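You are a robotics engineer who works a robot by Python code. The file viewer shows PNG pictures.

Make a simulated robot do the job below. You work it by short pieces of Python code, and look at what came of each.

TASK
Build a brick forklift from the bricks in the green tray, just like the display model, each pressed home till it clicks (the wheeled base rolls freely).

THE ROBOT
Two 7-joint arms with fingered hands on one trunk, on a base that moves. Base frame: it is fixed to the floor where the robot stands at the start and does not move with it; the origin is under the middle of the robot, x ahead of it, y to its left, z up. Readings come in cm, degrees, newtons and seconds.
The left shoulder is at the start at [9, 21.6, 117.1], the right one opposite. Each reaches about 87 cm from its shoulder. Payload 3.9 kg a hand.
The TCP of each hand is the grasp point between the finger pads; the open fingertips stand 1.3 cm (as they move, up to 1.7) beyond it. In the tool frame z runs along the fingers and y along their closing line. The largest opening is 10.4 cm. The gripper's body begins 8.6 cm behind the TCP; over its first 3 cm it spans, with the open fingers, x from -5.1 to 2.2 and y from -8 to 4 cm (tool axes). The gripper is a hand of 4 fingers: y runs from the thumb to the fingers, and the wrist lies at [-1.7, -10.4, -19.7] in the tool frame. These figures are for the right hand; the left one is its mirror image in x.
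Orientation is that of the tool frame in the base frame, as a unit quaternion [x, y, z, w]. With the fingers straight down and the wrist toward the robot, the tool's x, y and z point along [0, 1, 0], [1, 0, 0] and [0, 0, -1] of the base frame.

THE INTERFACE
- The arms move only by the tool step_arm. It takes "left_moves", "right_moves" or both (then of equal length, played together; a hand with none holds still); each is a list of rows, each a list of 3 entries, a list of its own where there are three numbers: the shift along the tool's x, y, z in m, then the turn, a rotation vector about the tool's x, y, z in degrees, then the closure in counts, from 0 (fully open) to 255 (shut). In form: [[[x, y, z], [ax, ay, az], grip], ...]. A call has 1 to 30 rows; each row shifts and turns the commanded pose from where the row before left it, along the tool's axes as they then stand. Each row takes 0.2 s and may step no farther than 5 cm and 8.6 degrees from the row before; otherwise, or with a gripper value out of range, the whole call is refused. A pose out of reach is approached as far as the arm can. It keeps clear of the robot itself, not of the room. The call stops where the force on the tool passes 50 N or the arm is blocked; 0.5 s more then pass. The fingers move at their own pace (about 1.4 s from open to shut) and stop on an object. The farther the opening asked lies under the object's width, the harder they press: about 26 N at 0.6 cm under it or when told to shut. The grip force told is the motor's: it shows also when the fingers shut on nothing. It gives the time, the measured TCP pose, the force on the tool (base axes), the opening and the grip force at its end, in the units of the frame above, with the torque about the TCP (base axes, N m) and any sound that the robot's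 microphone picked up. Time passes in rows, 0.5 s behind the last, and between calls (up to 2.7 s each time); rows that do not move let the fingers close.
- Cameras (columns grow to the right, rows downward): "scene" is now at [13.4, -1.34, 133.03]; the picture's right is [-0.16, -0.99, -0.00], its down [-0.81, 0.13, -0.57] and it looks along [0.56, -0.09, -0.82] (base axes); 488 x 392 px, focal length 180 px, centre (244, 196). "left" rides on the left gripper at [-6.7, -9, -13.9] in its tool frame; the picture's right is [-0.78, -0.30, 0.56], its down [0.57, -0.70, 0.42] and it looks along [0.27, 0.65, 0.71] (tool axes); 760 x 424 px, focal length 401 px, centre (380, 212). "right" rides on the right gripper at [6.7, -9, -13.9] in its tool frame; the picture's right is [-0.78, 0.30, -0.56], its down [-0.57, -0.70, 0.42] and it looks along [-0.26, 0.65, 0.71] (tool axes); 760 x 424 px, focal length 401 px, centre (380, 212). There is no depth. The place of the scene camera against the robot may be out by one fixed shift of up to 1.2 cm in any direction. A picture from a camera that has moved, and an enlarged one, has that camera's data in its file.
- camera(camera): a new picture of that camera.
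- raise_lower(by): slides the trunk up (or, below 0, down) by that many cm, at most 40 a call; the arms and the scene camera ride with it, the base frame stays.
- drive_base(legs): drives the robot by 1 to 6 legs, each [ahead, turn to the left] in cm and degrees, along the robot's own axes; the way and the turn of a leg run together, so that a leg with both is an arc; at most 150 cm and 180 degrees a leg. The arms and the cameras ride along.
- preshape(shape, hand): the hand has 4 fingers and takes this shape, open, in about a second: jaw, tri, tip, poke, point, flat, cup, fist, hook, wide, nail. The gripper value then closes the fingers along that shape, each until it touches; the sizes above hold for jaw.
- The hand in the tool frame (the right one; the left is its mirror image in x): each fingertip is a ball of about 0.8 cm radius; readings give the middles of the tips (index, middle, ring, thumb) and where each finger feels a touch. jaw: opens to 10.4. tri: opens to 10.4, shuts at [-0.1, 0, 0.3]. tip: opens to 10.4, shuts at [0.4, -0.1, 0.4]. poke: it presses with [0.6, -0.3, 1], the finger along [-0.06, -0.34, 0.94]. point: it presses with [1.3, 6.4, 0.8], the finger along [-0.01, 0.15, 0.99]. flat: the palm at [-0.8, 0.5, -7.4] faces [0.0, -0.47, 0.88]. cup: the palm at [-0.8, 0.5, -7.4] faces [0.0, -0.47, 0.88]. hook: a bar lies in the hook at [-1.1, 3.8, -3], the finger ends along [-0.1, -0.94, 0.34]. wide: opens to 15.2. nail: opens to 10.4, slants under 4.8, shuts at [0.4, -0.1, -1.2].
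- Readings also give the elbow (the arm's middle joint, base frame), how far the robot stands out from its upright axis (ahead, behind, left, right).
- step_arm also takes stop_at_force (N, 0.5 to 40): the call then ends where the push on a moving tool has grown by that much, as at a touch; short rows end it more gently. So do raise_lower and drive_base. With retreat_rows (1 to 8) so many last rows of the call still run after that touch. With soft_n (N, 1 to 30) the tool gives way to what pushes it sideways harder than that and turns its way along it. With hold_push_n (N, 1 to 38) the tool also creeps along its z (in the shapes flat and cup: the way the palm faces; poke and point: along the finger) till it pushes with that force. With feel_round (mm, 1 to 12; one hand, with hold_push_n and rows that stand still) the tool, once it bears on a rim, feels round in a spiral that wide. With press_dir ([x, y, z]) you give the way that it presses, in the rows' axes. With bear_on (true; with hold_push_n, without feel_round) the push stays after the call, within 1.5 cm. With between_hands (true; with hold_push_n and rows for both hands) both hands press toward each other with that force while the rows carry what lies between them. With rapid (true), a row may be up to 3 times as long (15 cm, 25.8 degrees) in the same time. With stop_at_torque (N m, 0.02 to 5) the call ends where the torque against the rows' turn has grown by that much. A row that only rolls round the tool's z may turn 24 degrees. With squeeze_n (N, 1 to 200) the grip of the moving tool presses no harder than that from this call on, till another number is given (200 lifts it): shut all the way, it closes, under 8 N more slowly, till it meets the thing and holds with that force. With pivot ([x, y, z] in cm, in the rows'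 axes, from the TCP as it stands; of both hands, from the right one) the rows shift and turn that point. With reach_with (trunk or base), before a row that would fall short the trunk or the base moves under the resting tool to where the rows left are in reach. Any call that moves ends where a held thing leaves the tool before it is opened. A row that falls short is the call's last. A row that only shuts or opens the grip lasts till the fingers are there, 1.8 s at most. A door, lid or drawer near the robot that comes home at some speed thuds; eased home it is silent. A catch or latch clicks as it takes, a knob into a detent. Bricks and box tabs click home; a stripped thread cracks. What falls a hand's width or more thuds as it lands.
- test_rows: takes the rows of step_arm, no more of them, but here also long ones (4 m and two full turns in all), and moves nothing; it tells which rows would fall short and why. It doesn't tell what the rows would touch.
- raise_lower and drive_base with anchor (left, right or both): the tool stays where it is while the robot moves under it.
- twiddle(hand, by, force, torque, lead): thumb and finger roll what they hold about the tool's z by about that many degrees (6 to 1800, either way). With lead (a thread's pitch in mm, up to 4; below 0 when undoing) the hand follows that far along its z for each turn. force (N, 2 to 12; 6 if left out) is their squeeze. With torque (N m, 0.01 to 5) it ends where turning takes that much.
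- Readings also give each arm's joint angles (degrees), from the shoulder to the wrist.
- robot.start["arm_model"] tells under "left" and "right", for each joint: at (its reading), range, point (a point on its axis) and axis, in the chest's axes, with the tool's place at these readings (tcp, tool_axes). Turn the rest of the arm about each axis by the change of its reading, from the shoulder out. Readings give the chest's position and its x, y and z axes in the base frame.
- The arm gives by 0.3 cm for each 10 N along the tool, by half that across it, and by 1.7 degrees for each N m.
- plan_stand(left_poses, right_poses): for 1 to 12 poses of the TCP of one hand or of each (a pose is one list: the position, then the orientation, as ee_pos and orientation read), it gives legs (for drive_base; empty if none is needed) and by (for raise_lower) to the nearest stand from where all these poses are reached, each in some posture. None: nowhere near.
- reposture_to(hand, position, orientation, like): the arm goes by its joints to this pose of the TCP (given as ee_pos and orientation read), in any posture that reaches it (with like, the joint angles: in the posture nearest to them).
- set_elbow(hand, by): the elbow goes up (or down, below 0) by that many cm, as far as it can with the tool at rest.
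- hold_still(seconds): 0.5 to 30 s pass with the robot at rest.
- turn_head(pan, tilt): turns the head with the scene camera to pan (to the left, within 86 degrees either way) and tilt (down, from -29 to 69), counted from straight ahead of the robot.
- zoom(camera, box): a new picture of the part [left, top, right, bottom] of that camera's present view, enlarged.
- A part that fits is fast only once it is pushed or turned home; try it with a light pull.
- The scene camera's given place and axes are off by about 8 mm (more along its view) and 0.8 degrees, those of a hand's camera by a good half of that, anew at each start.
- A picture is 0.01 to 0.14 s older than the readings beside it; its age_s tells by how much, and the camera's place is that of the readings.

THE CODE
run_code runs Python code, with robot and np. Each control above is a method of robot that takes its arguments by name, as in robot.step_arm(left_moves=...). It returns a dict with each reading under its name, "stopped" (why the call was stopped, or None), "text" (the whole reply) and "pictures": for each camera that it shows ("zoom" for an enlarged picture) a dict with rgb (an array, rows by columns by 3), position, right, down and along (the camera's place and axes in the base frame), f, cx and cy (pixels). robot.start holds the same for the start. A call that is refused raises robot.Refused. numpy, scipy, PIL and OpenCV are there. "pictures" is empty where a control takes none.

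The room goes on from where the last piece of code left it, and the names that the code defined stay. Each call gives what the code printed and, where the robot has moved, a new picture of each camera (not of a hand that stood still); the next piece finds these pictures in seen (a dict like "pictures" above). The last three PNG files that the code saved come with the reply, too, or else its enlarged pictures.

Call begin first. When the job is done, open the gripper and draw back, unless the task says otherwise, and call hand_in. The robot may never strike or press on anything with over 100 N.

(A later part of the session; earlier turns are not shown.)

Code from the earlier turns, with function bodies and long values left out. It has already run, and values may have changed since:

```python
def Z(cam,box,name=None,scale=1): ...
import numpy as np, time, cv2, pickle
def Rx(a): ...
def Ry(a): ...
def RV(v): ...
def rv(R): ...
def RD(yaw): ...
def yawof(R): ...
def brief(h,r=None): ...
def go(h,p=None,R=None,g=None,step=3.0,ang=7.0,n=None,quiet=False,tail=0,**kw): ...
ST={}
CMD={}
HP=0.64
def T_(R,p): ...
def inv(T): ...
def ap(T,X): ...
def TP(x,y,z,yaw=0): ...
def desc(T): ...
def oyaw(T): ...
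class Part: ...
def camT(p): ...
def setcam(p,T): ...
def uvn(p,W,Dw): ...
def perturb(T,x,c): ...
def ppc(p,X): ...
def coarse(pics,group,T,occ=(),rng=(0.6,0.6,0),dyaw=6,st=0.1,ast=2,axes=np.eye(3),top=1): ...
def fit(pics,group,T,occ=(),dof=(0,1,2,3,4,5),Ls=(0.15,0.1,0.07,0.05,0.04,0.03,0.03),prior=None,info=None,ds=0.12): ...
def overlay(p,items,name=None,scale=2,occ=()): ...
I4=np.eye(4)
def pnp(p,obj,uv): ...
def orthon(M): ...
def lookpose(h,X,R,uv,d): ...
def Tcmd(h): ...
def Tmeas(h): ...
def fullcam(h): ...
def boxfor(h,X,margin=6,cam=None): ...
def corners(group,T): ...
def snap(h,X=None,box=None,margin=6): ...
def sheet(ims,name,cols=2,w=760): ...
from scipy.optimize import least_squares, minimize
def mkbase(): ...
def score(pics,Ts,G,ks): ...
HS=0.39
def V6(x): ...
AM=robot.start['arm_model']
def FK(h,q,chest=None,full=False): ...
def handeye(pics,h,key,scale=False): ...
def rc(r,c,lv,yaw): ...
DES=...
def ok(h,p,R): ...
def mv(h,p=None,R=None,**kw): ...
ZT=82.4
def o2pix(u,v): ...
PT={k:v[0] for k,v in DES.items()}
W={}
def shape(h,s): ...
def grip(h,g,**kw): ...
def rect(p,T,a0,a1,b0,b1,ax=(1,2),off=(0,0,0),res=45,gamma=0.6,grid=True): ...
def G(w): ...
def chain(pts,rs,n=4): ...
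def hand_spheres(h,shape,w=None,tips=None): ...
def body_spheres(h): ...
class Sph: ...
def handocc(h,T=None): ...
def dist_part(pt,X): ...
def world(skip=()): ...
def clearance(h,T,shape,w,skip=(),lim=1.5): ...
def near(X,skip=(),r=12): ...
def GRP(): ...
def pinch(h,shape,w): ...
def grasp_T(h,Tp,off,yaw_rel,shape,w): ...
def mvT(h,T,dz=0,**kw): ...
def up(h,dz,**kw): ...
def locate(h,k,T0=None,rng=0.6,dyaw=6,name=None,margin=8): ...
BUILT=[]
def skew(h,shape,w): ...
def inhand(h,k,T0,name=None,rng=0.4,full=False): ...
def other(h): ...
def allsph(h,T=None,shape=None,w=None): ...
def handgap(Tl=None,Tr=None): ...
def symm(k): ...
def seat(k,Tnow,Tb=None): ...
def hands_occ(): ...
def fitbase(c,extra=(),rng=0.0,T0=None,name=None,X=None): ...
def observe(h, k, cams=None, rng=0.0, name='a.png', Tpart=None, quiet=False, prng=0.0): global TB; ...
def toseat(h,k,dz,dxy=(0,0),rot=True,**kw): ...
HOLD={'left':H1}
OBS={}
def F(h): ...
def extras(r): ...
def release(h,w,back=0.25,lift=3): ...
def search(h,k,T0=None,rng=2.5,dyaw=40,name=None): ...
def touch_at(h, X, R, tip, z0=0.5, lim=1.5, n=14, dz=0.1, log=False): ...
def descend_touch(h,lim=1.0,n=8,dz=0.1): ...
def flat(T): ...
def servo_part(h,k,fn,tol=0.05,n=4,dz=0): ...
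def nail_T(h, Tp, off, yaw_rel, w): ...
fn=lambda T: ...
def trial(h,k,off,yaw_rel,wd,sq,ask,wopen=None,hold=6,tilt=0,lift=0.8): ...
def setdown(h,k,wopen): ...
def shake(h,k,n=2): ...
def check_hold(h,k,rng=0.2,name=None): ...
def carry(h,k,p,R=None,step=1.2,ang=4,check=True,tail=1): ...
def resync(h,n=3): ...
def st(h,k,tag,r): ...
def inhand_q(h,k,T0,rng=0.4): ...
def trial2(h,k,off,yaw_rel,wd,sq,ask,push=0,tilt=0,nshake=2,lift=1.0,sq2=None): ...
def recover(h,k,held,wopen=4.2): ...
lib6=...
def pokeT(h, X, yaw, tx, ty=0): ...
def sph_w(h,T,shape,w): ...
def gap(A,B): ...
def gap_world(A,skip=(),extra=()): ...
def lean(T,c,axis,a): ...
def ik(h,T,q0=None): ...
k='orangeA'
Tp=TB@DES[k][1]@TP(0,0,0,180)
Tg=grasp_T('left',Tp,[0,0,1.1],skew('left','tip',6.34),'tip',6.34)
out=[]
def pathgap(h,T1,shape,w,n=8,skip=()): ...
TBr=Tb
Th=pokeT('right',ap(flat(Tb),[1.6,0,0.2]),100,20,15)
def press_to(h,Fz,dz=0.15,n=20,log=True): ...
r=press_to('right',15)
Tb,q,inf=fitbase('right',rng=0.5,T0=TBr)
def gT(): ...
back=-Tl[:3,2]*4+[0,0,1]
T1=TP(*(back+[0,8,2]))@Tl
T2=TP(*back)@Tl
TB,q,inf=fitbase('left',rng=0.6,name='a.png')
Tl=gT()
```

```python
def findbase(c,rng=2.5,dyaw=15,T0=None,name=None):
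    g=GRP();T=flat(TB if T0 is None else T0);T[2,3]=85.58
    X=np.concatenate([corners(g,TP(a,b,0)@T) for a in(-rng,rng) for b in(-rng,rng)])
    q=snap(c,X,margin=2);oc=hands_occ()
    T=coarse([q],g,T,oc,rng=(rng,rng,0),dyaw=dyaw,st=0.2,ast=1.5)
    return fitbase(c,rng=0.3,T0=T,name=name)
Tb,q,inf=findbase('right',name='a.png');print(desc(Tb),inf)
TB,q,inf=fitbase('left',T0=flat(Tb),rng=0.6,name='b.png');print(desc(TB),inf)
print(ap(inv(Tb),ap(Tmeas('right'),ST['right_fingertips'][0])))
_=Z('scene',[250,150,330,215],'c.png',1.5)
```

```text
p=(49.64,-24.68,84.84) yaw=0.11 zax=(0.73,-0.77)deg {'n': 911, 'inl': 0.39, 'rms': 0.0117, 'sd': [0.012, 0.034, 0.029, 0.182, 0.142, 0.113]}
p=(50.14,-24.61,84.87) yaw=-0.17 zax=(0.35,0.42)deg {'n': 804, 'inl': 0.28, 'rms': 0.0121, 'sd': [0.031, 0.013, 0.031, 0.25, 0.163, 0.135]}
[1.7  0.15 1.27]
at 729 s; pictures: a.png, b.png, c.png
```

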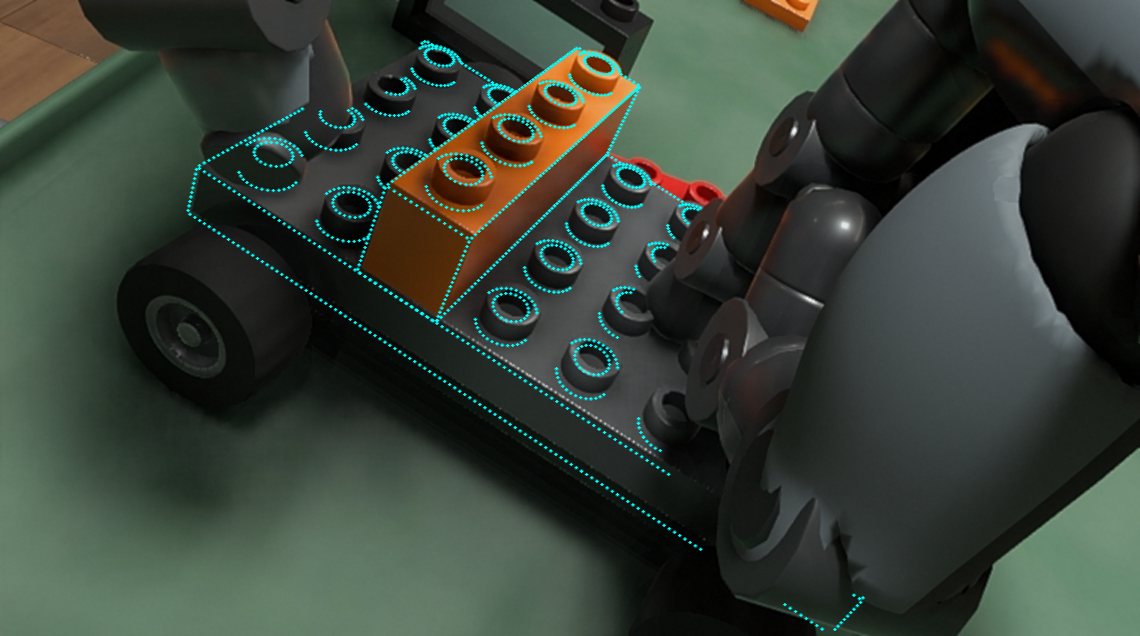

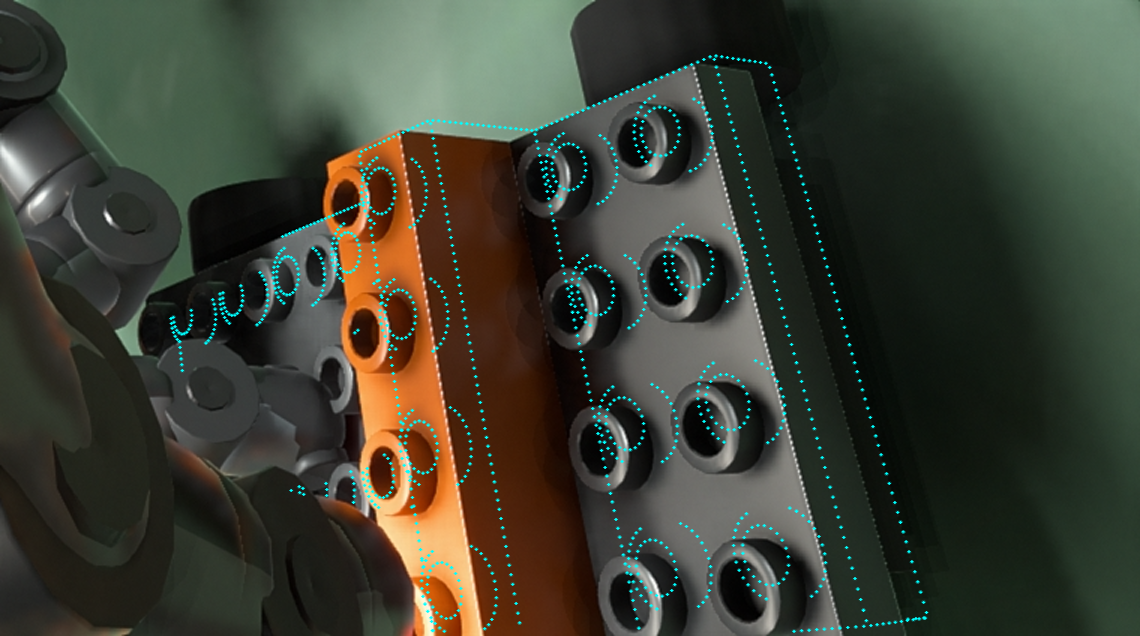

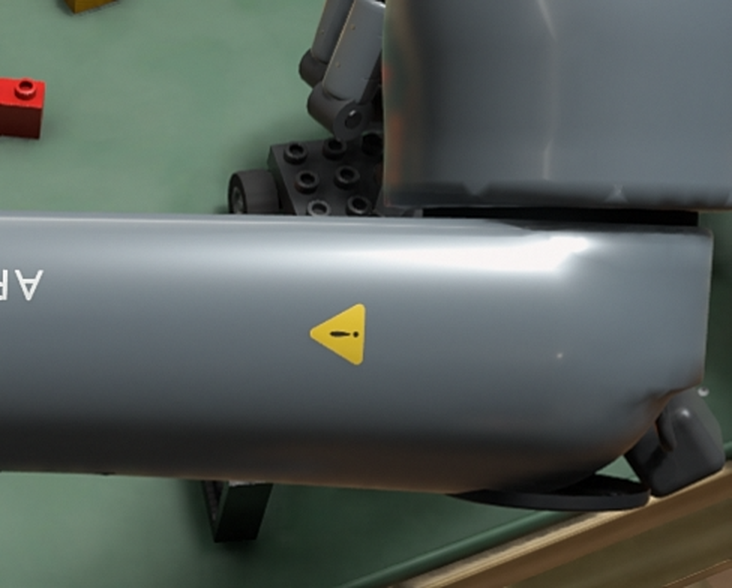

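```python
lib7=r'''
def Tact(h):
    return Tmeas(h) if np.linalg.norm(np.array(ST[h+'_ee_pos'])-CMD[h][0])>0.5 else Tcmd(h)
def handocc(h,T=None): return (Sph(hand_spheres(h,ST[h+'_shape'],tips=ST[h+'_fingertips'])),Tact(h) if T is None else T)
def rfit(pics,g,T,oc,good=0.6,tries=6,ds=0.15,**kw):
    best=None;rs=np.random.RandomState(0)
    for i in range(tries):
        T0=T if i==0 else best[1]
        if i>1: T0=perturb(T0,np.r_[rs.randn(3)*0.15,np.radians(rs.randn(3)*1.0)],T0[:3,3])
        if i>0: T0=coarse(pics,g,T0,oc,rng=(0.3,0.3,0.3),dyaw=1,ast=1,st=0.1)
        inf={};T1=fit(pics,g,T0,oc,Ls=(0.3,0.25,0.2,0.15,0.15,0.1,0.1,0.07,0.05,0.04,0.03,0.03) if i else (0.2,0.15,0.1,0.07,0.05,0.04,0.03,0.03),info=inf,ds=ds,**kw)
        if best is None or inf['inl']>best[0]['inl']: best=(inf,T1)
        if inf['inl']>=good: break
    return best[1],best[0]
def fitbase(c,extra=(),rng=0.0,T0=None,name=None,X=None,good=0.58,need=0.42):
    g=GRP();T=TB if T0 is None else T0
    q=snap(c,corners(g,T) if X is None else X,margin=8);oc=hands_occ()+list(extra)
    if rng: T=coarse([q],g,T,oc,rng=(rng,rng,0),dyaw=2,ast=1)
    T,inf=rfit([q],g,T,oc,good=good,tries=4)
    if name or inf['inl']<need: overlay(q,[(g,T)],name or 'a.png',scale=1.5,occ=oc)
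    if inf['inl']<need: print(desc(T),inf);raise RuntimeError('poor base fit')
    return T,q,inf
'''
open('lib7.py','w').write(lib7);exec(lib7)
T=flat(TB);T[2,3]=85.4
TB,q,inf=fitbase('left',T0=T,rng=0.6,name='b.png');print(desc(TB),inf)
Tb,q,inf=fitbase('right',T0=Tb,name='a.png');print(desc(Tb),inf)
```

```text
p=(49.81,-24.28,85.79) yaw=-0.05 zax=(0.14,0.03)deg {'n': 732, 'inl': 0.82, 'rms': 0.0119, 'sd': [0.018, 0.008, 0.017, 0.144, 0.115, 0.085]}
p=(49.63,-24.56,84.82) yaw=0.43 zax=(0.23,0.30)deg {'n': 998, 'inl': 0.67, 'rms': 0.0116, 'sd': [0.007, 0.019, 0.017, 0.118, 0.114, 0.087]}
at 729 s; pictures: b.png, a.png
```

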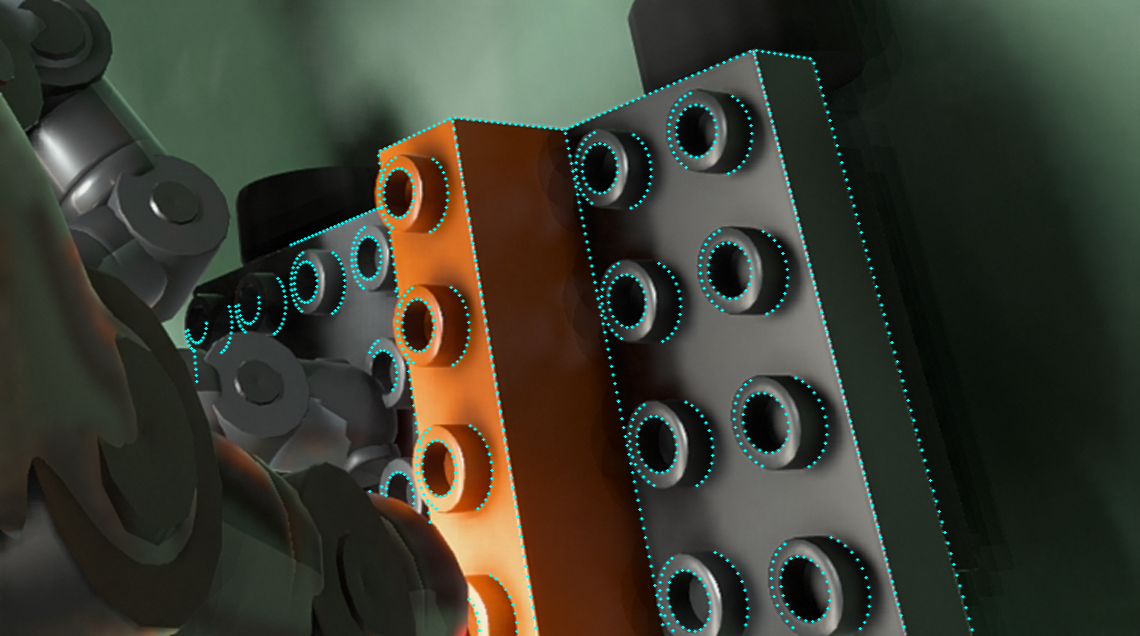

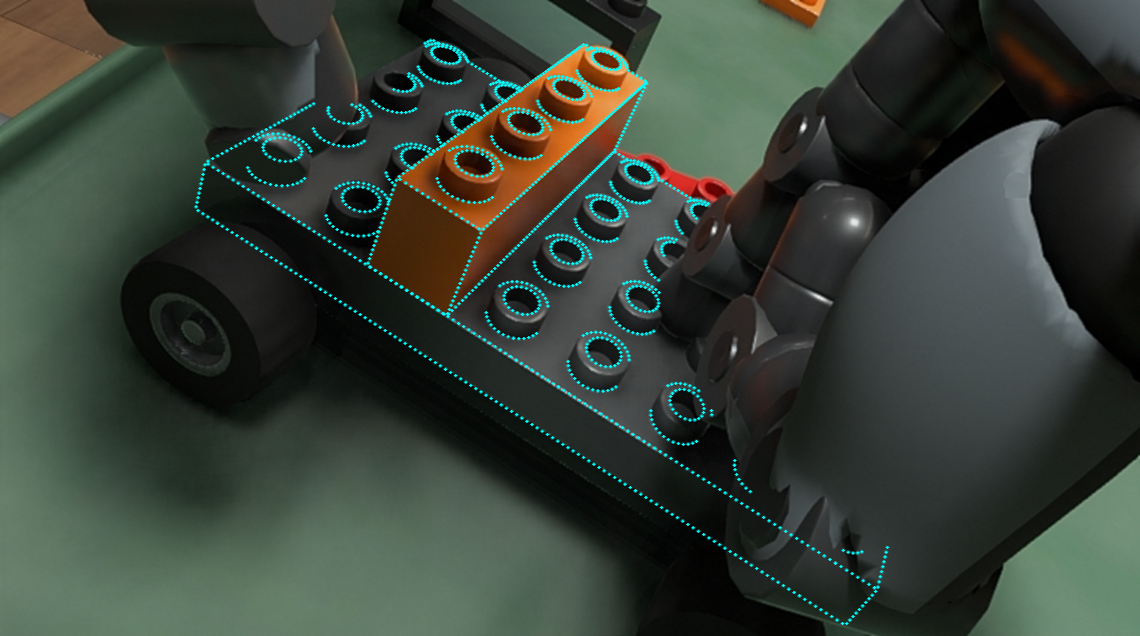

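```python
Tl=gT();T2=TP(*(-Tl[:3,2]*3+[0,0,1]))@Tl
print(pathgap('left',T2,'tip',7.6));mvT('left',T2,step=1.0,tail=2,quiet=True)
TB,q,inf=fitbase('left',rng=0.4);print(desc(TB),inf)
Tl=gT();g_=pathgap('left',Tl,'tip',7.6);print(g_)
assert g_[0]>0.3
r=mvT('left',Tl,step=0.7,tail=2,stop_at_force=4)
assert not r['stopped']
r=press_to('right',20)
r=grip('left',255,squeeze_n=12,tail=4)
for i in range(14):
    r=up('left',0.08,tail=3,quiet=True);print(i,F('left'),F('right'),ST['left_ee_pos'],ST['left_gripper_width'],extras(r))
    if F('left')[2]<-9 or r['stopped'] or extras(r): break
```

```text
[4.2  2.42]
p=(49.81,-24.19,85.71) yaw=0.02 zax=(0.15,-0.31)deg {'n': 1036, 'inl': 0.76, 'rms': 0.0119, 'sd': [0.013, 0.007, 0.012, 0.102, 0.102, 0.067]}
[2.1  0.58]
left t=731.9 p=[ 47.58 -24.2   87.2 ] yaw=-83.6 err=[-0.16 -0.03 -0.15] rerr=[-0.28 -0.37 -0.21] F=[0.0, 0.2, 0.3] M=[0.03, -0.02, -0.05] w=7.25 gf=0.0 {'left_mean force': [-0.07, 0.17, -0.44], 'right_mean force': [0.05, 3.83, 15.65], 'right_touch': [[0.48, 0.19, 0.81], None, None, None], "left joints allow a turn about the tool's z of": [90.0, -80.0]}
[[-0.2, 3.7, 19.8], [0.2, 4.1, 21.1]]
left t=736.1 p=[ 47.57 -24.11  87.19] yaw=-83.5 err=[-0.17  0.06 -0.16] rerr=[-0.31 -0.37 -0.1 ] F=[0.2, -0.7, 1.0] M=[-0.05, 0.0, 0.06] w=5.98 gf=12.0 {'left_mean force': [-0.26, -0.97, 0.1], 'left_touch': [[-0.94, 3.12, 0.32], None, None, [0.04, -3.16, 0.24]], 'right_mean force': [0.27, 4.1, 21.23], 'right_touch': [[0.52, 0.29, 0.84], None, None, None], "left joints allow a turn about the tool's z of": [90.0, -80.0]}
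0 [-0.93 -0.56 -0.34] [ 0.41  3.89 21.08] [47.59, -24.13, 87.2] 5.98 {}
1 [-1.17 -0.15 -2.1 ] [ 1.01  3.83 21.19] [47.64, -24.41, 87.29] 5.98 {}
2 [-0.39  0.2  -4.5 ] [ 0.31  3.71 21.64] [47.63, -24.41, 87.33] 5.98 {}
3 [-0.95  0.5  -5.69] [ 0.92  4.14 21.56] [47.64, -24.23, 87.36] 6.0 {}
4 [-0.19 -1.55 -7.3 ] [ 0.7   4.25 21.64] [47.83, -24.2, 87.49] 6.0 {'heard': 'pop'}
at 741 s; pictures: scene, left, 744_zoom.png
```

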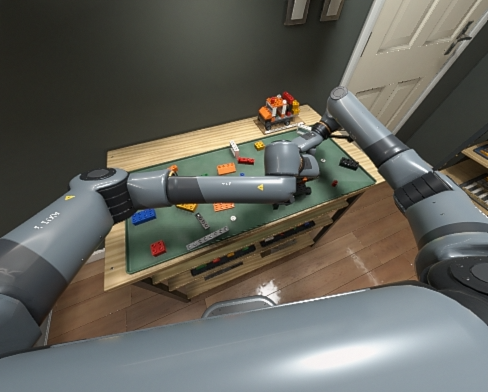

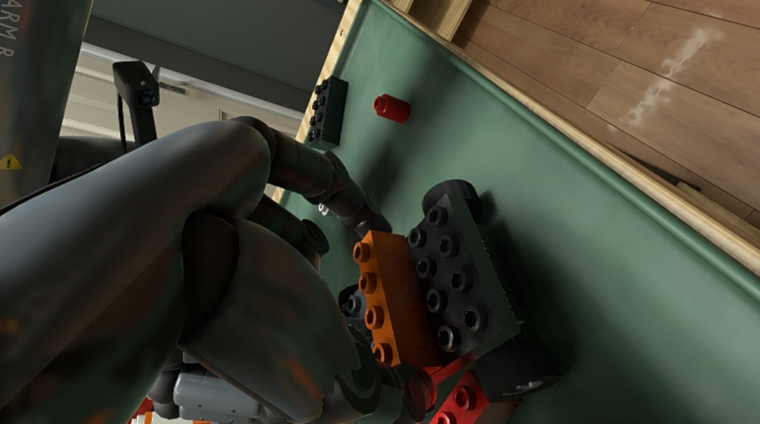

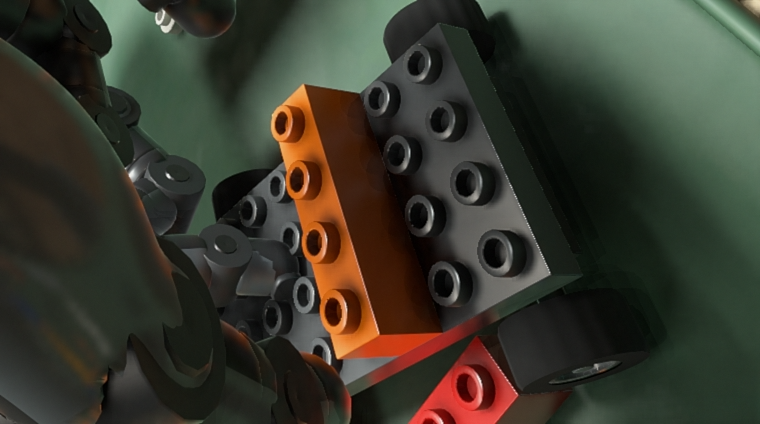

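```python
def press_click(h,Fmax,dz=0.1,n=20,extra=1):
    L=[];heard=[]
    for i in range(n):
        r=up(h,-dz,tail=3,quiet=True);L.append(round(float(F(h)[2]),1))
        if extras(r): heard.append((i,extras(r)))
        if 'click' in r.get('heard',''): 
            for j in range(extra):
                r2=up(h,-dz,tail=3,quiet=True);L.append(round(float(F(h)[2]),1))
                if extras(r2): heard.append((i+j+1,extras(r2)))
            break
        if F(h)[2]>=Fmax or r['stopped']: break
    print('Fz',L,'last F',F(h),'M',ST[h+'_moment'],heard);return any('click' in str(x) for x in heard)
c=press_click('left',14)
if c:
    up('left',0.25,quiet=True);grip('left',G(7.6),quiet=True,tail=2)
    go('left',CMD['left'][0]-CMD['left'][1][:,2]*3+[0,0,1],step=0.8,quiet=True,tail=1)
    BUILT.remove(k);d,a=observe('left',k,['left'],Tpart=TB@DES[k][1],rng=0.3);BUILT.append(k)
```

```text
Fz [-5.2, -2.5, 0.3, 3.0, 4.5, 5.3, 6.5, 6.4, 7.8, 9.0, 9.8] last F [-0.9   0.39  9.8 ] M [0.08, -0.03, 0.04] [(9, {'heard': 'click'})]
obs orangeA: d=[0.037, -0.019, -0.024] rot=[-0.39, -0.58, -0.37] inl=0.75 sd=[0.054, 0.03, 0.036, 0.308, 0.533, 0.36] [left base inl=0.69 n=689] TB p=(50.01,-24.25,85.84) yaw=0.17 zax=(0.21,-0.46)deg
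at 756 s; pictures: scene, left, a.png
```

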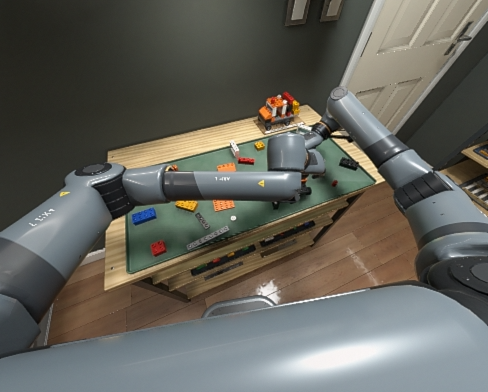

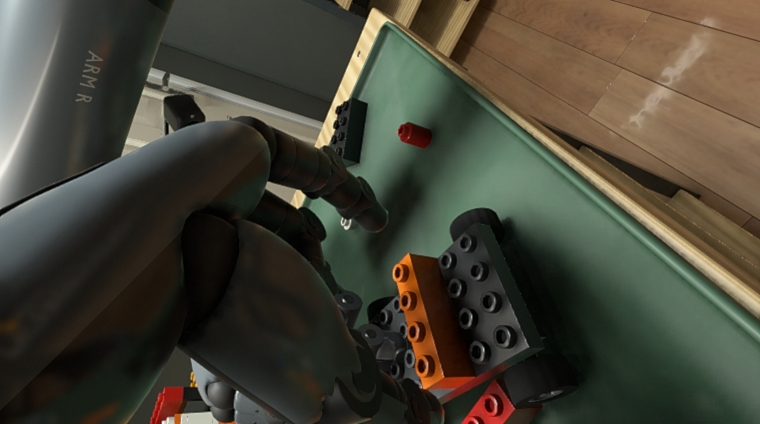

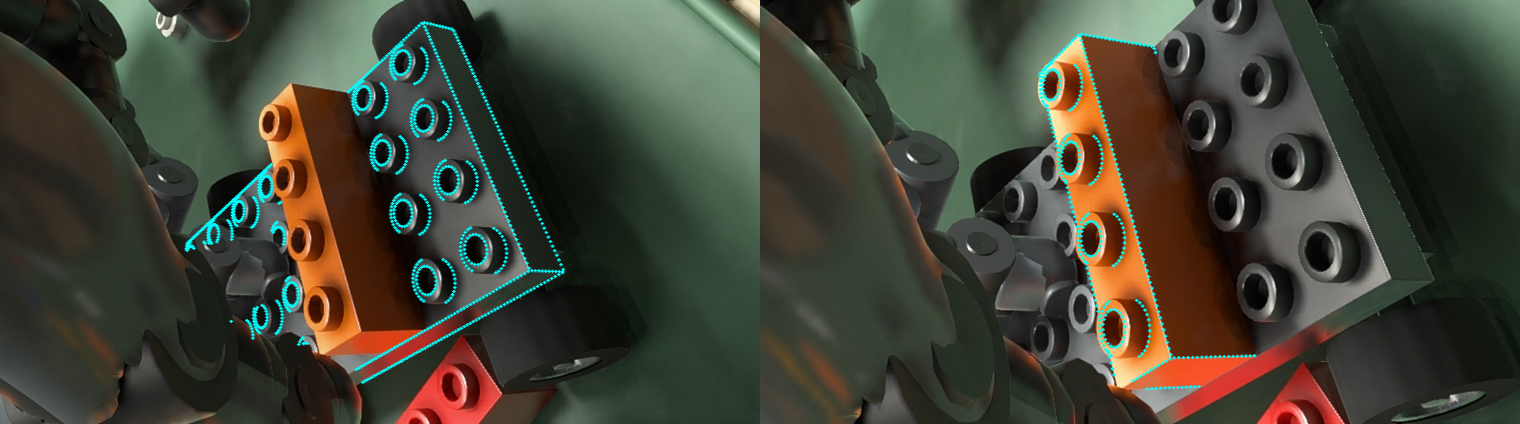

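```python
go('left',CMD['left'][0]+[0,8,5],quiet=True);mv('left',[52,-6,94],RD(-30),quiet=True)
up('right',1.2,step=0.15,tail=2);up('right',5,quiet=True)
mv('right',[56,-40,98],RD(75)@Rx(-20),quiet=True);print(ST['right_fingertips'])
TB,q,inf=fitbase('right',rng=0.8);print(desc(TB),inf)
W['redA'],q=locate('left','redA',rng=1.0,dyaw=14)
lib8=r'''
def pick(h,k,off,yaw_rel,w,shape_='tip',sq=8,wopen=None,lift=3,hover=3.5,minclear=0.25,name='a.png',sk=None):
    wopen=wopen or w+1.2
    sk=skew(h,shape_,w-0.6) if sk is None else sk
    fn=lambda T:grasp_T(h,T,off,yaw_rel+sk,shape_,w)
    if ST[h+'_shape']!=shape_: shape(h,shape_)
    Tg=fn(W[k]);z=max(CMD[h][0][2],Tg[2,3]+hover)
    mv(h,[*Tg[:2,3],z],Tg[:3,:3],g=G(wopen),quiet=True)
    mvT(h,Tg,hover,quiet=True,tail=2)
    W[k],q=locate(h,k,rng=0.7);Tg=fn(W[k]);c=clearance(h,Tg,shape_,wopen);print('yaw',round(yawof(Tg[:3,:3])),c)
    assert min(v for kk,v in c.items() if kk not in('tray',k))>minclear if len([kk for kk in c if kk not in('tray',k)]) else True
    mvT(h,Tg,max(1.0,PT[k].h+HS+1.1-off[2]-0.6),quiet=True,tail=2,step=1)
    W[k],q=locate(h,k,rng=0.3,dyaw=2);Tg=fn(W[k])
    r=mvT(h,Tg,0,step=0.5,tail=2,stop_at_force=3,quiet=True);assert not r['stopped']
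    HOLD[h]=inv(Tcmd(h))@W[k]
    r=grip(h,255,squeeze_n=sq,tail=4,quiet=True);print('closed w',ST[h+'_gripper_width'],'gf',ST[h+'_grasp_force'],F(h),ST[h+'_fingertips'][::3])
    r=up(h,1.0,step=0.4,tail=2,quiet=True)
    HOLD[h],q=inhand(h,k,HOLD[h],name,rng=0.4)
    if lift>1: up(h,lift-1,step=1,quiet=True)
def obs2(h,hg,rg,Tr,Ts,cams=None,rng=0.0,name='a.png',quiet=False,extra=(),H=None,rd=False):
    # hg: held group (pose HOLD[h]); rg: reference group at Tr; Ts: seat of the held group in the reference frame
    cams=cams or [h];pics=[];txt='';Tp=Tcmd(h)@(HOLD[h] if H is None else H);Trel=inv(Tr)@Tp;Tr0=Tr
    for c in cams:
        dT=Tcmd(c)@inv(Tact(c));T=dT@Tr0 if c==h else dT@Tr
        q=snap(c,corners(rg,T),margin=8)
        ho=lambda Tr_:[handocc(c,Tcmd(c)),handocc(other(c),dT@Tact(other(c)))]
        oc=ho(T)+[(a,T@Trel@b) for a,b in hg]+list(extra) if c!=h else ho(T)+[(a,Tp@b) for a,b in hg]+list(extra)
        rr=rng if c==h else max(rng,0.4)
        if rr: T=coarse([q],rg,T,oc,rng=(rr,rr,0),dyaw=2,ast=1)
        T,inf=rfit([q],rg,T,oc,good=0.58,tries=4,prior=(2,3));txt+=f" [{c} ref inl={inf['inl']} n={inf['n']}]"
        if inf['inl']<0.42: overlay(q,[(rg,T)],'a.png',scale=1.5,occ=oc);print(txt);raise RuntimeError('poor ref fit')
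        if c==h: Tr=T;Trel=inv(Tr)@Tp
        q2=snap(c,corners(hg,T@Trel),margin=12);q2=setcam(q2,inv(T)@camT(q2));q2.update(occ=[(o,inv(T)@t) for o,t in ho(T)],base=q,Tb=T,oc=oc);pics.append(q2)
    oc=pics[0]['occ']+list(rg)
    T,inf=rfit(pics,hg,Trel,oc,good=0.58,tries=3,ds=0.12,prior=(0.5,10) if not rd else (0.5,0.5,0.5,10,10,0.01))
    S_=Ts@TP(0,0,0,oyaw(inv(Ts)@T)) if rd else Ts
    d=T[:3,3]-S_[:3,3];a=rv(T[:3,:3]@S_[:3,:3].T)
    if not quiet: print(f"obs d={np.round(d,3).tolist()} rot={np.round(a,2).tolist()} inl={inf['inl']} sd={inf['sd']}"+txt,desc(Tr))
    if name or inf['inl']<0.42:
        ims=[]
        for q in pics: ims+=[overlay(q['base'],[(rg,q['Tb'])],scale=1,occ=q['oc']),overlay(q,[(hg,T)],scale=1,occ=oc)]
        sheet(ims,name or 'a.png')
    if inf['inl']<0.42: raise RuntimeError('poor part fit')
    if H is None: HOLD[h]=inv(Tcmd(h))@Tr@T
    OBS.update(T=T,d=d,a=a,pics=pics,Tr=Tr,inf=inf,S=S_);return d,a,Tr
class Job:
    def __init__(s,h,hg,rg,Tr,Ts,syms=(0,180),rd=False,extra=()):
        s.h,s.hg,s.rg,s.Tr,s.rd,s.extra=h,hg,rg,Tr.copy(),rd,extra;Tp=Tcmd(h)@HOLD[h]
        s.Ts=min([Ts@TP(0,0,0,a) for a in syms],key=lambda T:np.linalg.norm(rv((Tr@T)[:3,:3].T@Tp[:3,:3])))
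    def target(s,dz,dxy=(0,0),rot=True):
        h=s.h;Tp=Tcmd(h)@HOLD[h];S_=s.Tr@TP(dxy[0],dxy[1],dz)@s.Ts
        if s.rd: S_=S_@TP(0,0,0,oyaw(inv(S_)@Tp))
        if rot: return S_@inv(HOLD[h])
        T=Tcmd(h).copy();T[:3,3]+=S_[:3,3]-Tp[:3,3];return T
    def to(s,dz,dxy=(0,0),rot=True,step=0.5,**kw):
        T=s.target(dz,dxy,rot);r=mvT(s.h,T,step=step,ang=4,tail=2,quiet=True,**kw);return r
    def obs(s,cams=None,rng=0.0,name=None,**kw):
        d,a,s.Tr=obs2(s.h,s.hg,s.rg,s.Tr,s.Ts,cams,rng,name,extra=s.extra,rd=s.rd,**kw);s.d,s.a=d,a;return d,a
    def align(s,dz,dxy=(0,0),tol=0.05,n=4,cams=None,rtol=0.6,name=None):
        for i in range(n):
            s.to(dz,dxy,rot=np.abs(s.a).max()>rtol,step=0.3);d,a=s.obs(cams,name=name)
            if np.abs(d[:2]-dxy).max()<tol and np.abs(a).max()<rtol*2: return True
        return False
'''
open('lib8.py','w').write(lib8);exec(lib8)
pick('left','blue12',[0,0,1.3],0,3.14,sq=8)
```

```text
right t=761.5 p=[ 52.15 -24.83  86.39] yaw=99.9 err=[ 0.09  0.21 -0.  ] rerr=[-0.04 -0.11 -0.09] F=[0.5, 2.2, 1.6] M=[0.03, 0.0, -0.01] w=0.0 gf=0.0 {'left_mean force': [-0.12, 0.11, -0.11], 'right_mean force': [-0.36, 2.39, 1.48], 'right_touch': [[0.7, -0.18, 0.53], None, None, None], "right joints allow a turn about the tool's z of": [270.0, -40.0]}
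[[0.65, 0.0, 0.23], [-1.07, -0.26, -4.66], [-2.99, -0.75, -5.45], [0.76, -0.39, -3.96]]
p=(49.54,-24.82,85.70) yaw=-1.20 zax=(0.08,-0.22)deg {'n': 1519, 'inl': 0.74, 'rms': 0.0119, 'sd': [0.003, 0.017, 0.014, 0.081, 0.062, 0.061]}
locate redA p=(49.62,-19.15,82.73) yaw=19.64 zax=(0.00,0.00)deg {'n': 404, 'inl': 0.91, 'rms': 0.0092, 'sd': [0.012, 0.018, 0.035, 0.107]}
locate blue12 p=(54.21,-7.30,82.47) yaw=-6.89 zax=(0.00,0.00)deg {'n': 232, 'inl': 0.9, 'rms': 0.0058, 'sd': [0.024, 0.021, 0.053, 0.243]}
yaw 5 {'slope': 1.34, 'blue12': 0.56, 'tray': 0.54}
locate blue12 p=(54.32,-7.19,82.58) yaw=-6.93 zax=(0.00,0.00)deg {'n': 230, 'inl': 0.94, 'rms': 0.0058, 'sd': [0.023, 0.021, 0.046, 0.244]}
closed w 1.38 gf 7.9 [ 0.2  -0.32  1.13] [[-0.72, 1.67, 0.51], [0.31, -1.7, 0.29]]
inhand blue12 p=(54.38,-7.11,83.64) yaw=-13.02 zax=(2.82,-0.81)deg tool: [-0.37  0.01  1.59] {'n': 186, 'inl': 0.92, 'rms': 0.0069, 'sd': [0.039, 0.026, 0.059, 0.373, 0.513, 0.377]}
at 774 s; pictures: scene, right, left, a.png
```

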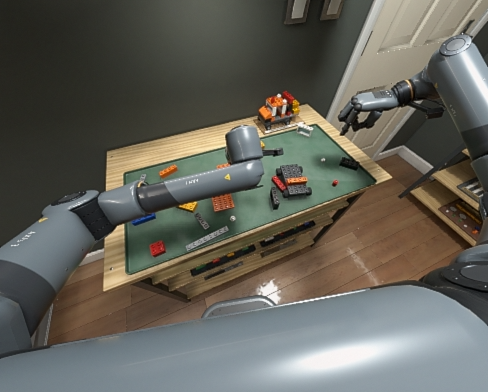

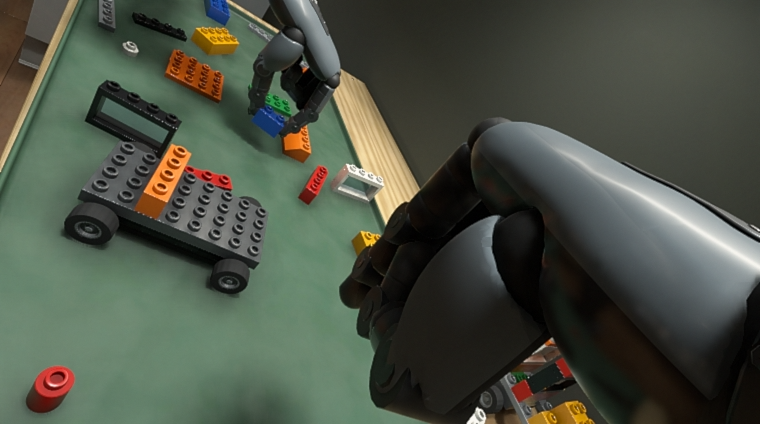

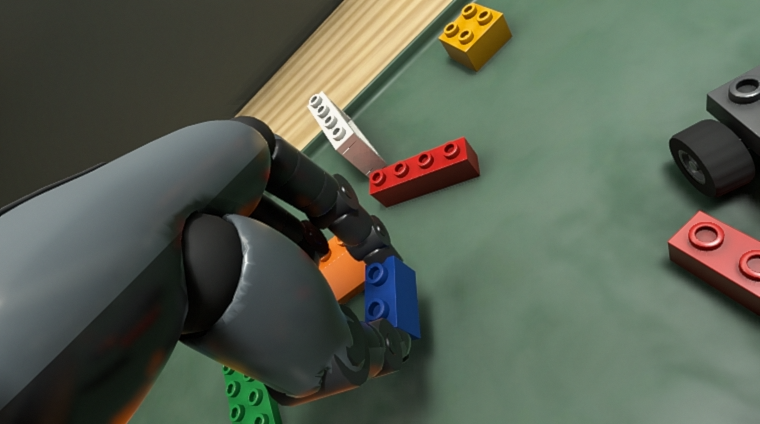

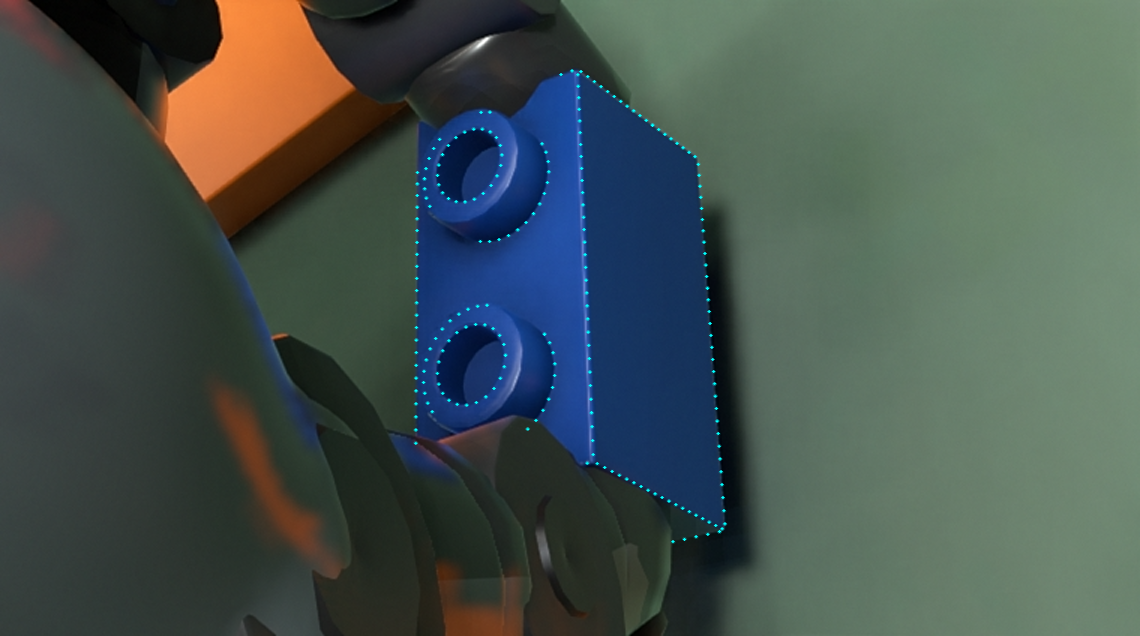

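```python
Tgp=W['green']@TP(0,0,0,180);print(desc(Tgp))
hg=[(PT['blue12'],I4)];rg=[(PT['green'],I4)]
up('left',1,quiet=True)
mv('left',[55.5,4,CMD['left'][0][2]],RD(-58),step=1.5,ang=5,quiet=True)
J=Job('left',hg,rg,Tgp,TP(0.8,0,HP,90))
J.to(2.0,step=1);J.obs(rng=0.8,name='b.png')
print(J.align(0.6,tol=0.05,name='a.png'))
```

```text
p=(55.32,5.76,82.33) yaw=13.87 zax=(0.00,0.00)deg
obs d=[-0.165, 0.047, 1.806] rot=[-0.15, -0.13, 0.12] inl=0.91 sd=[0.036, 0.04, 0.062, 0.546, 0.387, 0.388] [left ref inl=0.9 n=300] p=(55.50,5.74,82.49) yaw=13.95 zax=(0.35,-0.13)deg
obs d=[-0.06, 0.039, 0.56] rot=[0.12, -0.16, 0.16] inl=0.9 sd=[0.035, 0.037, 0.06, 0.526, 0.381, 0.375] [left ref inl=0.91 n=258] p=(55.56,5.72,82.53) yaw=13.90 zax=(0.37,0.03)deg
obs d=[-0.038, 0.041, 0.558] rot=[0.12, -0.17, 0.16] inl=0.89 sd=[0.035, 0.037, 0.06, 0.525, 0.38, 0.376] [left ref inl=0.88 n=258] p=(55.60,5.69,82.57) yaw=13.90 zax=(0.39,0.01)deg
True
at 781 s; pictures: scene, left, b.png, a.png
```

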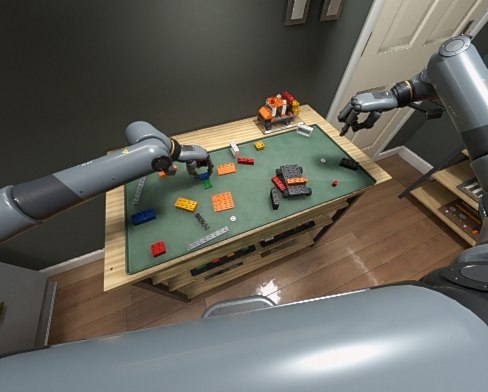

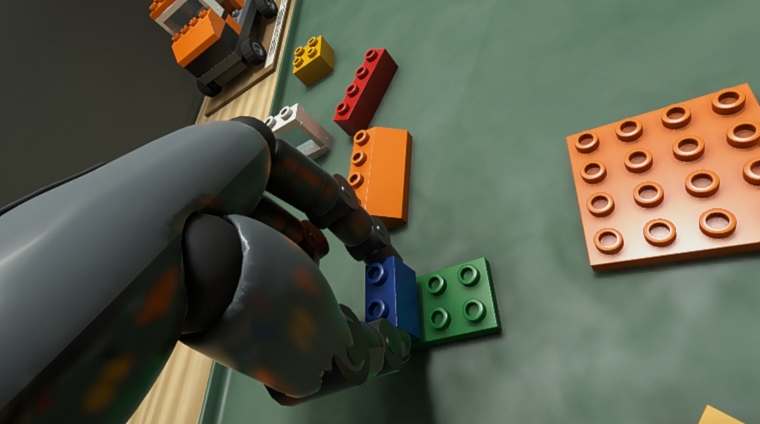

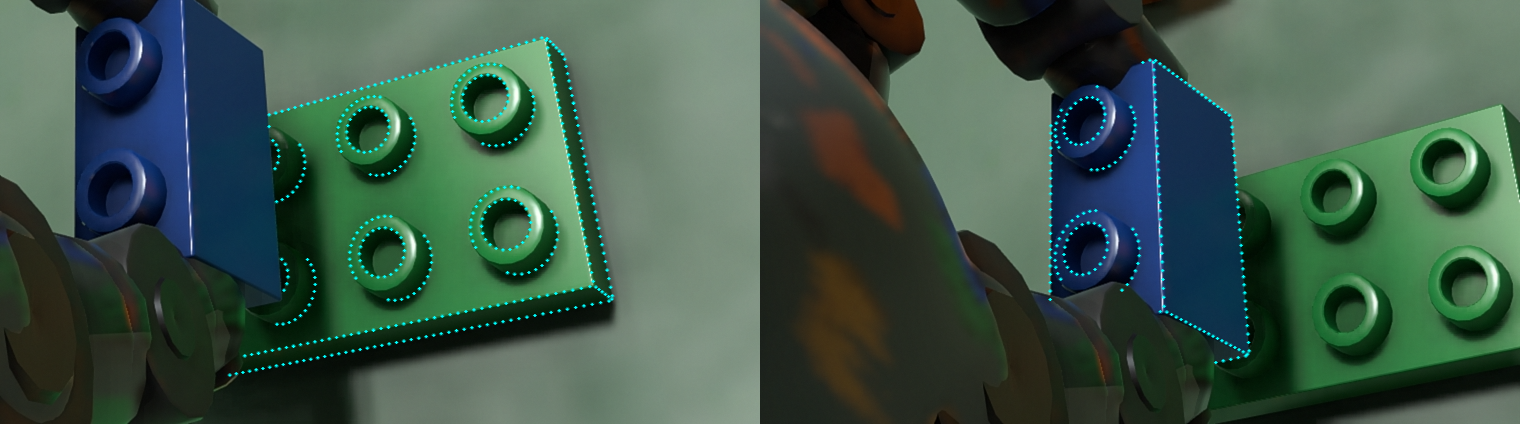

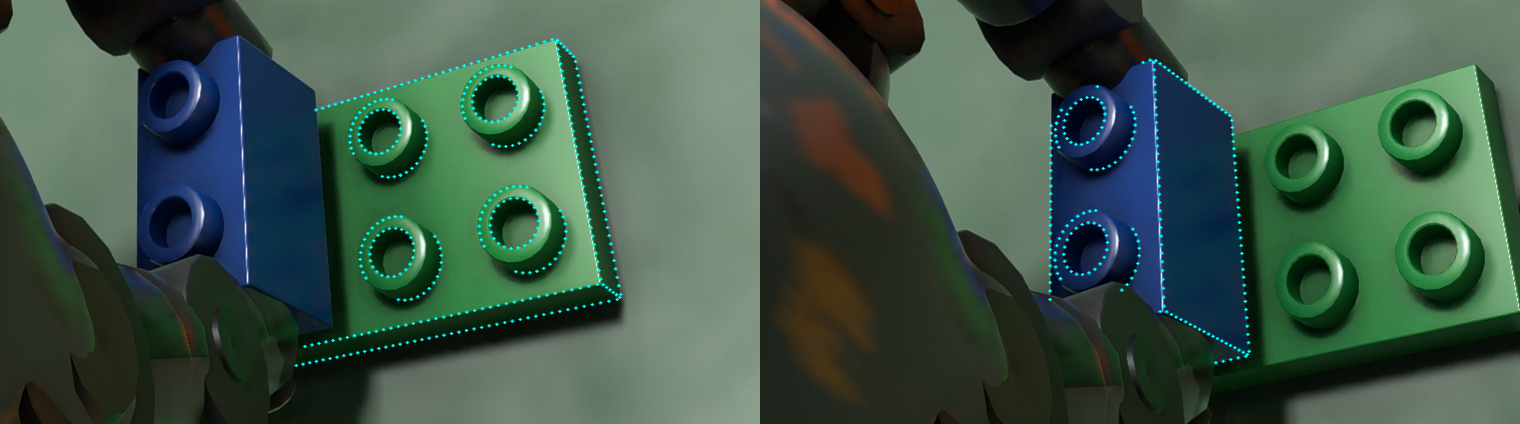

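```python
c=press_click('left',8,n=14)
J.obs(name='a.png');print(ST['left_gripper_width'],ST['left_fingertips'][::3])
```

```text
Fz [-0.1, -0.3, 0.4, 1.2, 1.5, 2.6, 3.0, 3.1, 3.6, 5.0, 4.3, 4.8] last F [-1.02  0.95  4.77] M [0.02, 0.02, -0.03] [(10, {'heard': 'click'})]
obs d=[0.034, 0.006, 0.043] rot=[-2.26, 1.04, -2.18] inl=0.71 sd=[0.044, 0.053, 0.081, 0.783, 0.417, 0.583] [left ref inl=0.6 n=280] p=(55.69,5.70,82.04) yaw=13.85 zax=(-1.08,0.53)deg
1.38 [[-0.72, 1.67, 0.51], [0.31, -1.7, 0.29]]
at 792 s; pictures: scene, left, a.png
```

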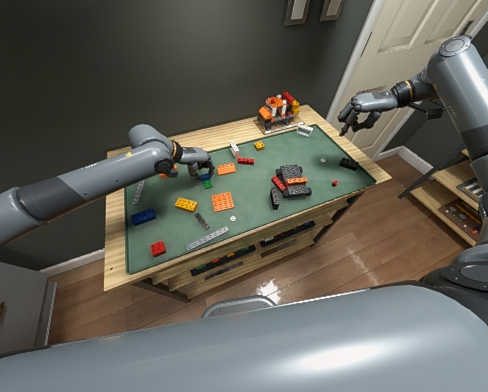

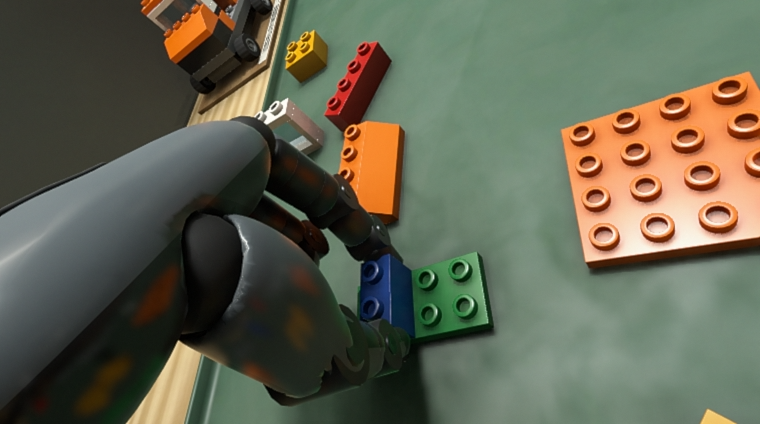

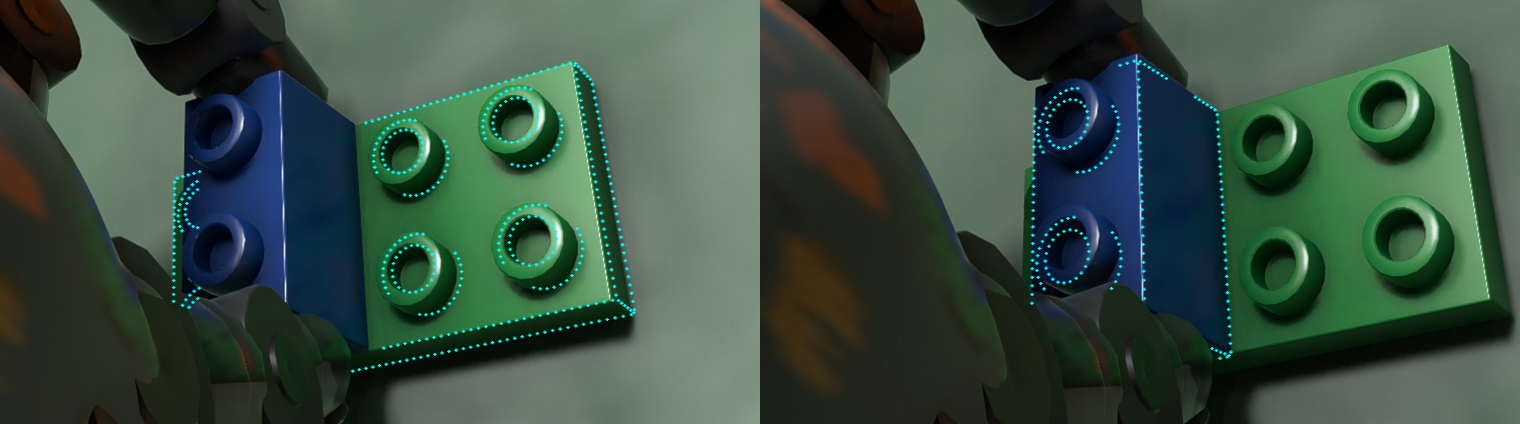

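```python
def hold_fit(h,hg,rng=0.3,name=None,rd=False):
    T=Tcmd(h)@HOLD[h];q=snap(h,corners(hg,T),margin=10);oc=[handocc(h,Tcmd(h))]
    if rng: T=coarse([q],hg,T,oc,rng=(rng,rng,rng),dyaw=0 if rd else 4)
    T,inf=rfit([q],hg,T,oc,good=0.7,tries=3,ds=0.12,prior=(0.5,10) if not rd else (0.5,0.5,0.5,10,10,0.01))
    H=inv(Tcmd(h))@T;print('hold',desc(T),'tool',H[:3,3],inf['inl'],'w',ST[h+'_gripper_width'])
    if name or inf['inl']<0.45: overlay(q,[(hg,T)],name or 'a.png',scale=1.5,occ=oc)
    if inf['inl']<0.45: raise RuntimeError('poor hold fit')
    HOLD[h]=H
hg=[(PT['green'],I4),(PT['blue12'],J.Ts)];HOLD['left']=HOLD['left']@inv(J.Ts);Hblue=J.Ts.copy()
up('left',1.5,step=0.4,quiet=True,tail=2);hold_fit('left',hg,name='b.png')
up('left',4.5,step=1,quiet=True)
J=Job('left',hg,GRP(),TB,DES['green'][1]);print(desc(J.Ts))
T=J.target(1.5);print(yawof(T[:3,:3]),pathgap('left',TP(0,0,1.5)@T,'tip',1.5,skip=('green','blue12')))
mvT('left',T,1.5,step=1.5,ang=5,quiet=True)
J.to(1.5);J.obs(rng=0.7)
print(J.align(0.6,tol=0.05,name='a.png'))
```

```text
hold p=(55.64,5.76,83.64) yaw=13.51 zax=(-0.22,-0.34)deg tool [-1.04 -0.23  2.04] 0.87 w 1.35
p=(3.20,0.00,0.00) yaw=0.00 zax=(0.00,0.00)deg
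-72.91170854732052 [9.56 3.45]
obs d=[-0.323, -0.501, 1.232] rot=[0.28, 0.03, 0.15] inl=0.85 sd=[0.011, 0.012, 0.02, 0.282, 0.226, 0.174] [left ref inl=0.9 n=1163] p=(49.88,-24.32,85.96) yaw=-1.51 zax=(0.34,0.06)deg
obs d=[0.013, 0.051, 0.716] rot=[0.38, 0.0, 0.16] inl=0.85 sd=[0.011, 0.012, 0.02, 0.287, 0.219, 0.171] [left ref inl=0.89 n=1167] p=(49.86,-24.38,85.85) yaw=-1.53 zax=(0.37,0.13)deg
obs d=[-0.06, 0.033, 0.581] rot=[0.34, 0.06, 0.13] inl=0.85 sd=[0.011, 0.012, 0.02, 0.279, 0.217, 0.171] [left ref inl=0.87 n=1158] p=(49.92,-24.41,85.87) yaw=-1.52 zax=(0.35,0.11)deg
obs d=[0.009, -0.011, 0.589] rot=[0.38, 0.01, 0.12] inl=0.86 sd=[0.011, 0.012, 0.02, 0.278, 0.217, 0.169] [left ref inl=0.87 n=1163] p=(49.91,-24.40,85.88) yaw=-1.51 zax=(0.38,0.15)deg
True
at 803 s; pictures: scene, left, b.png, a.png
```

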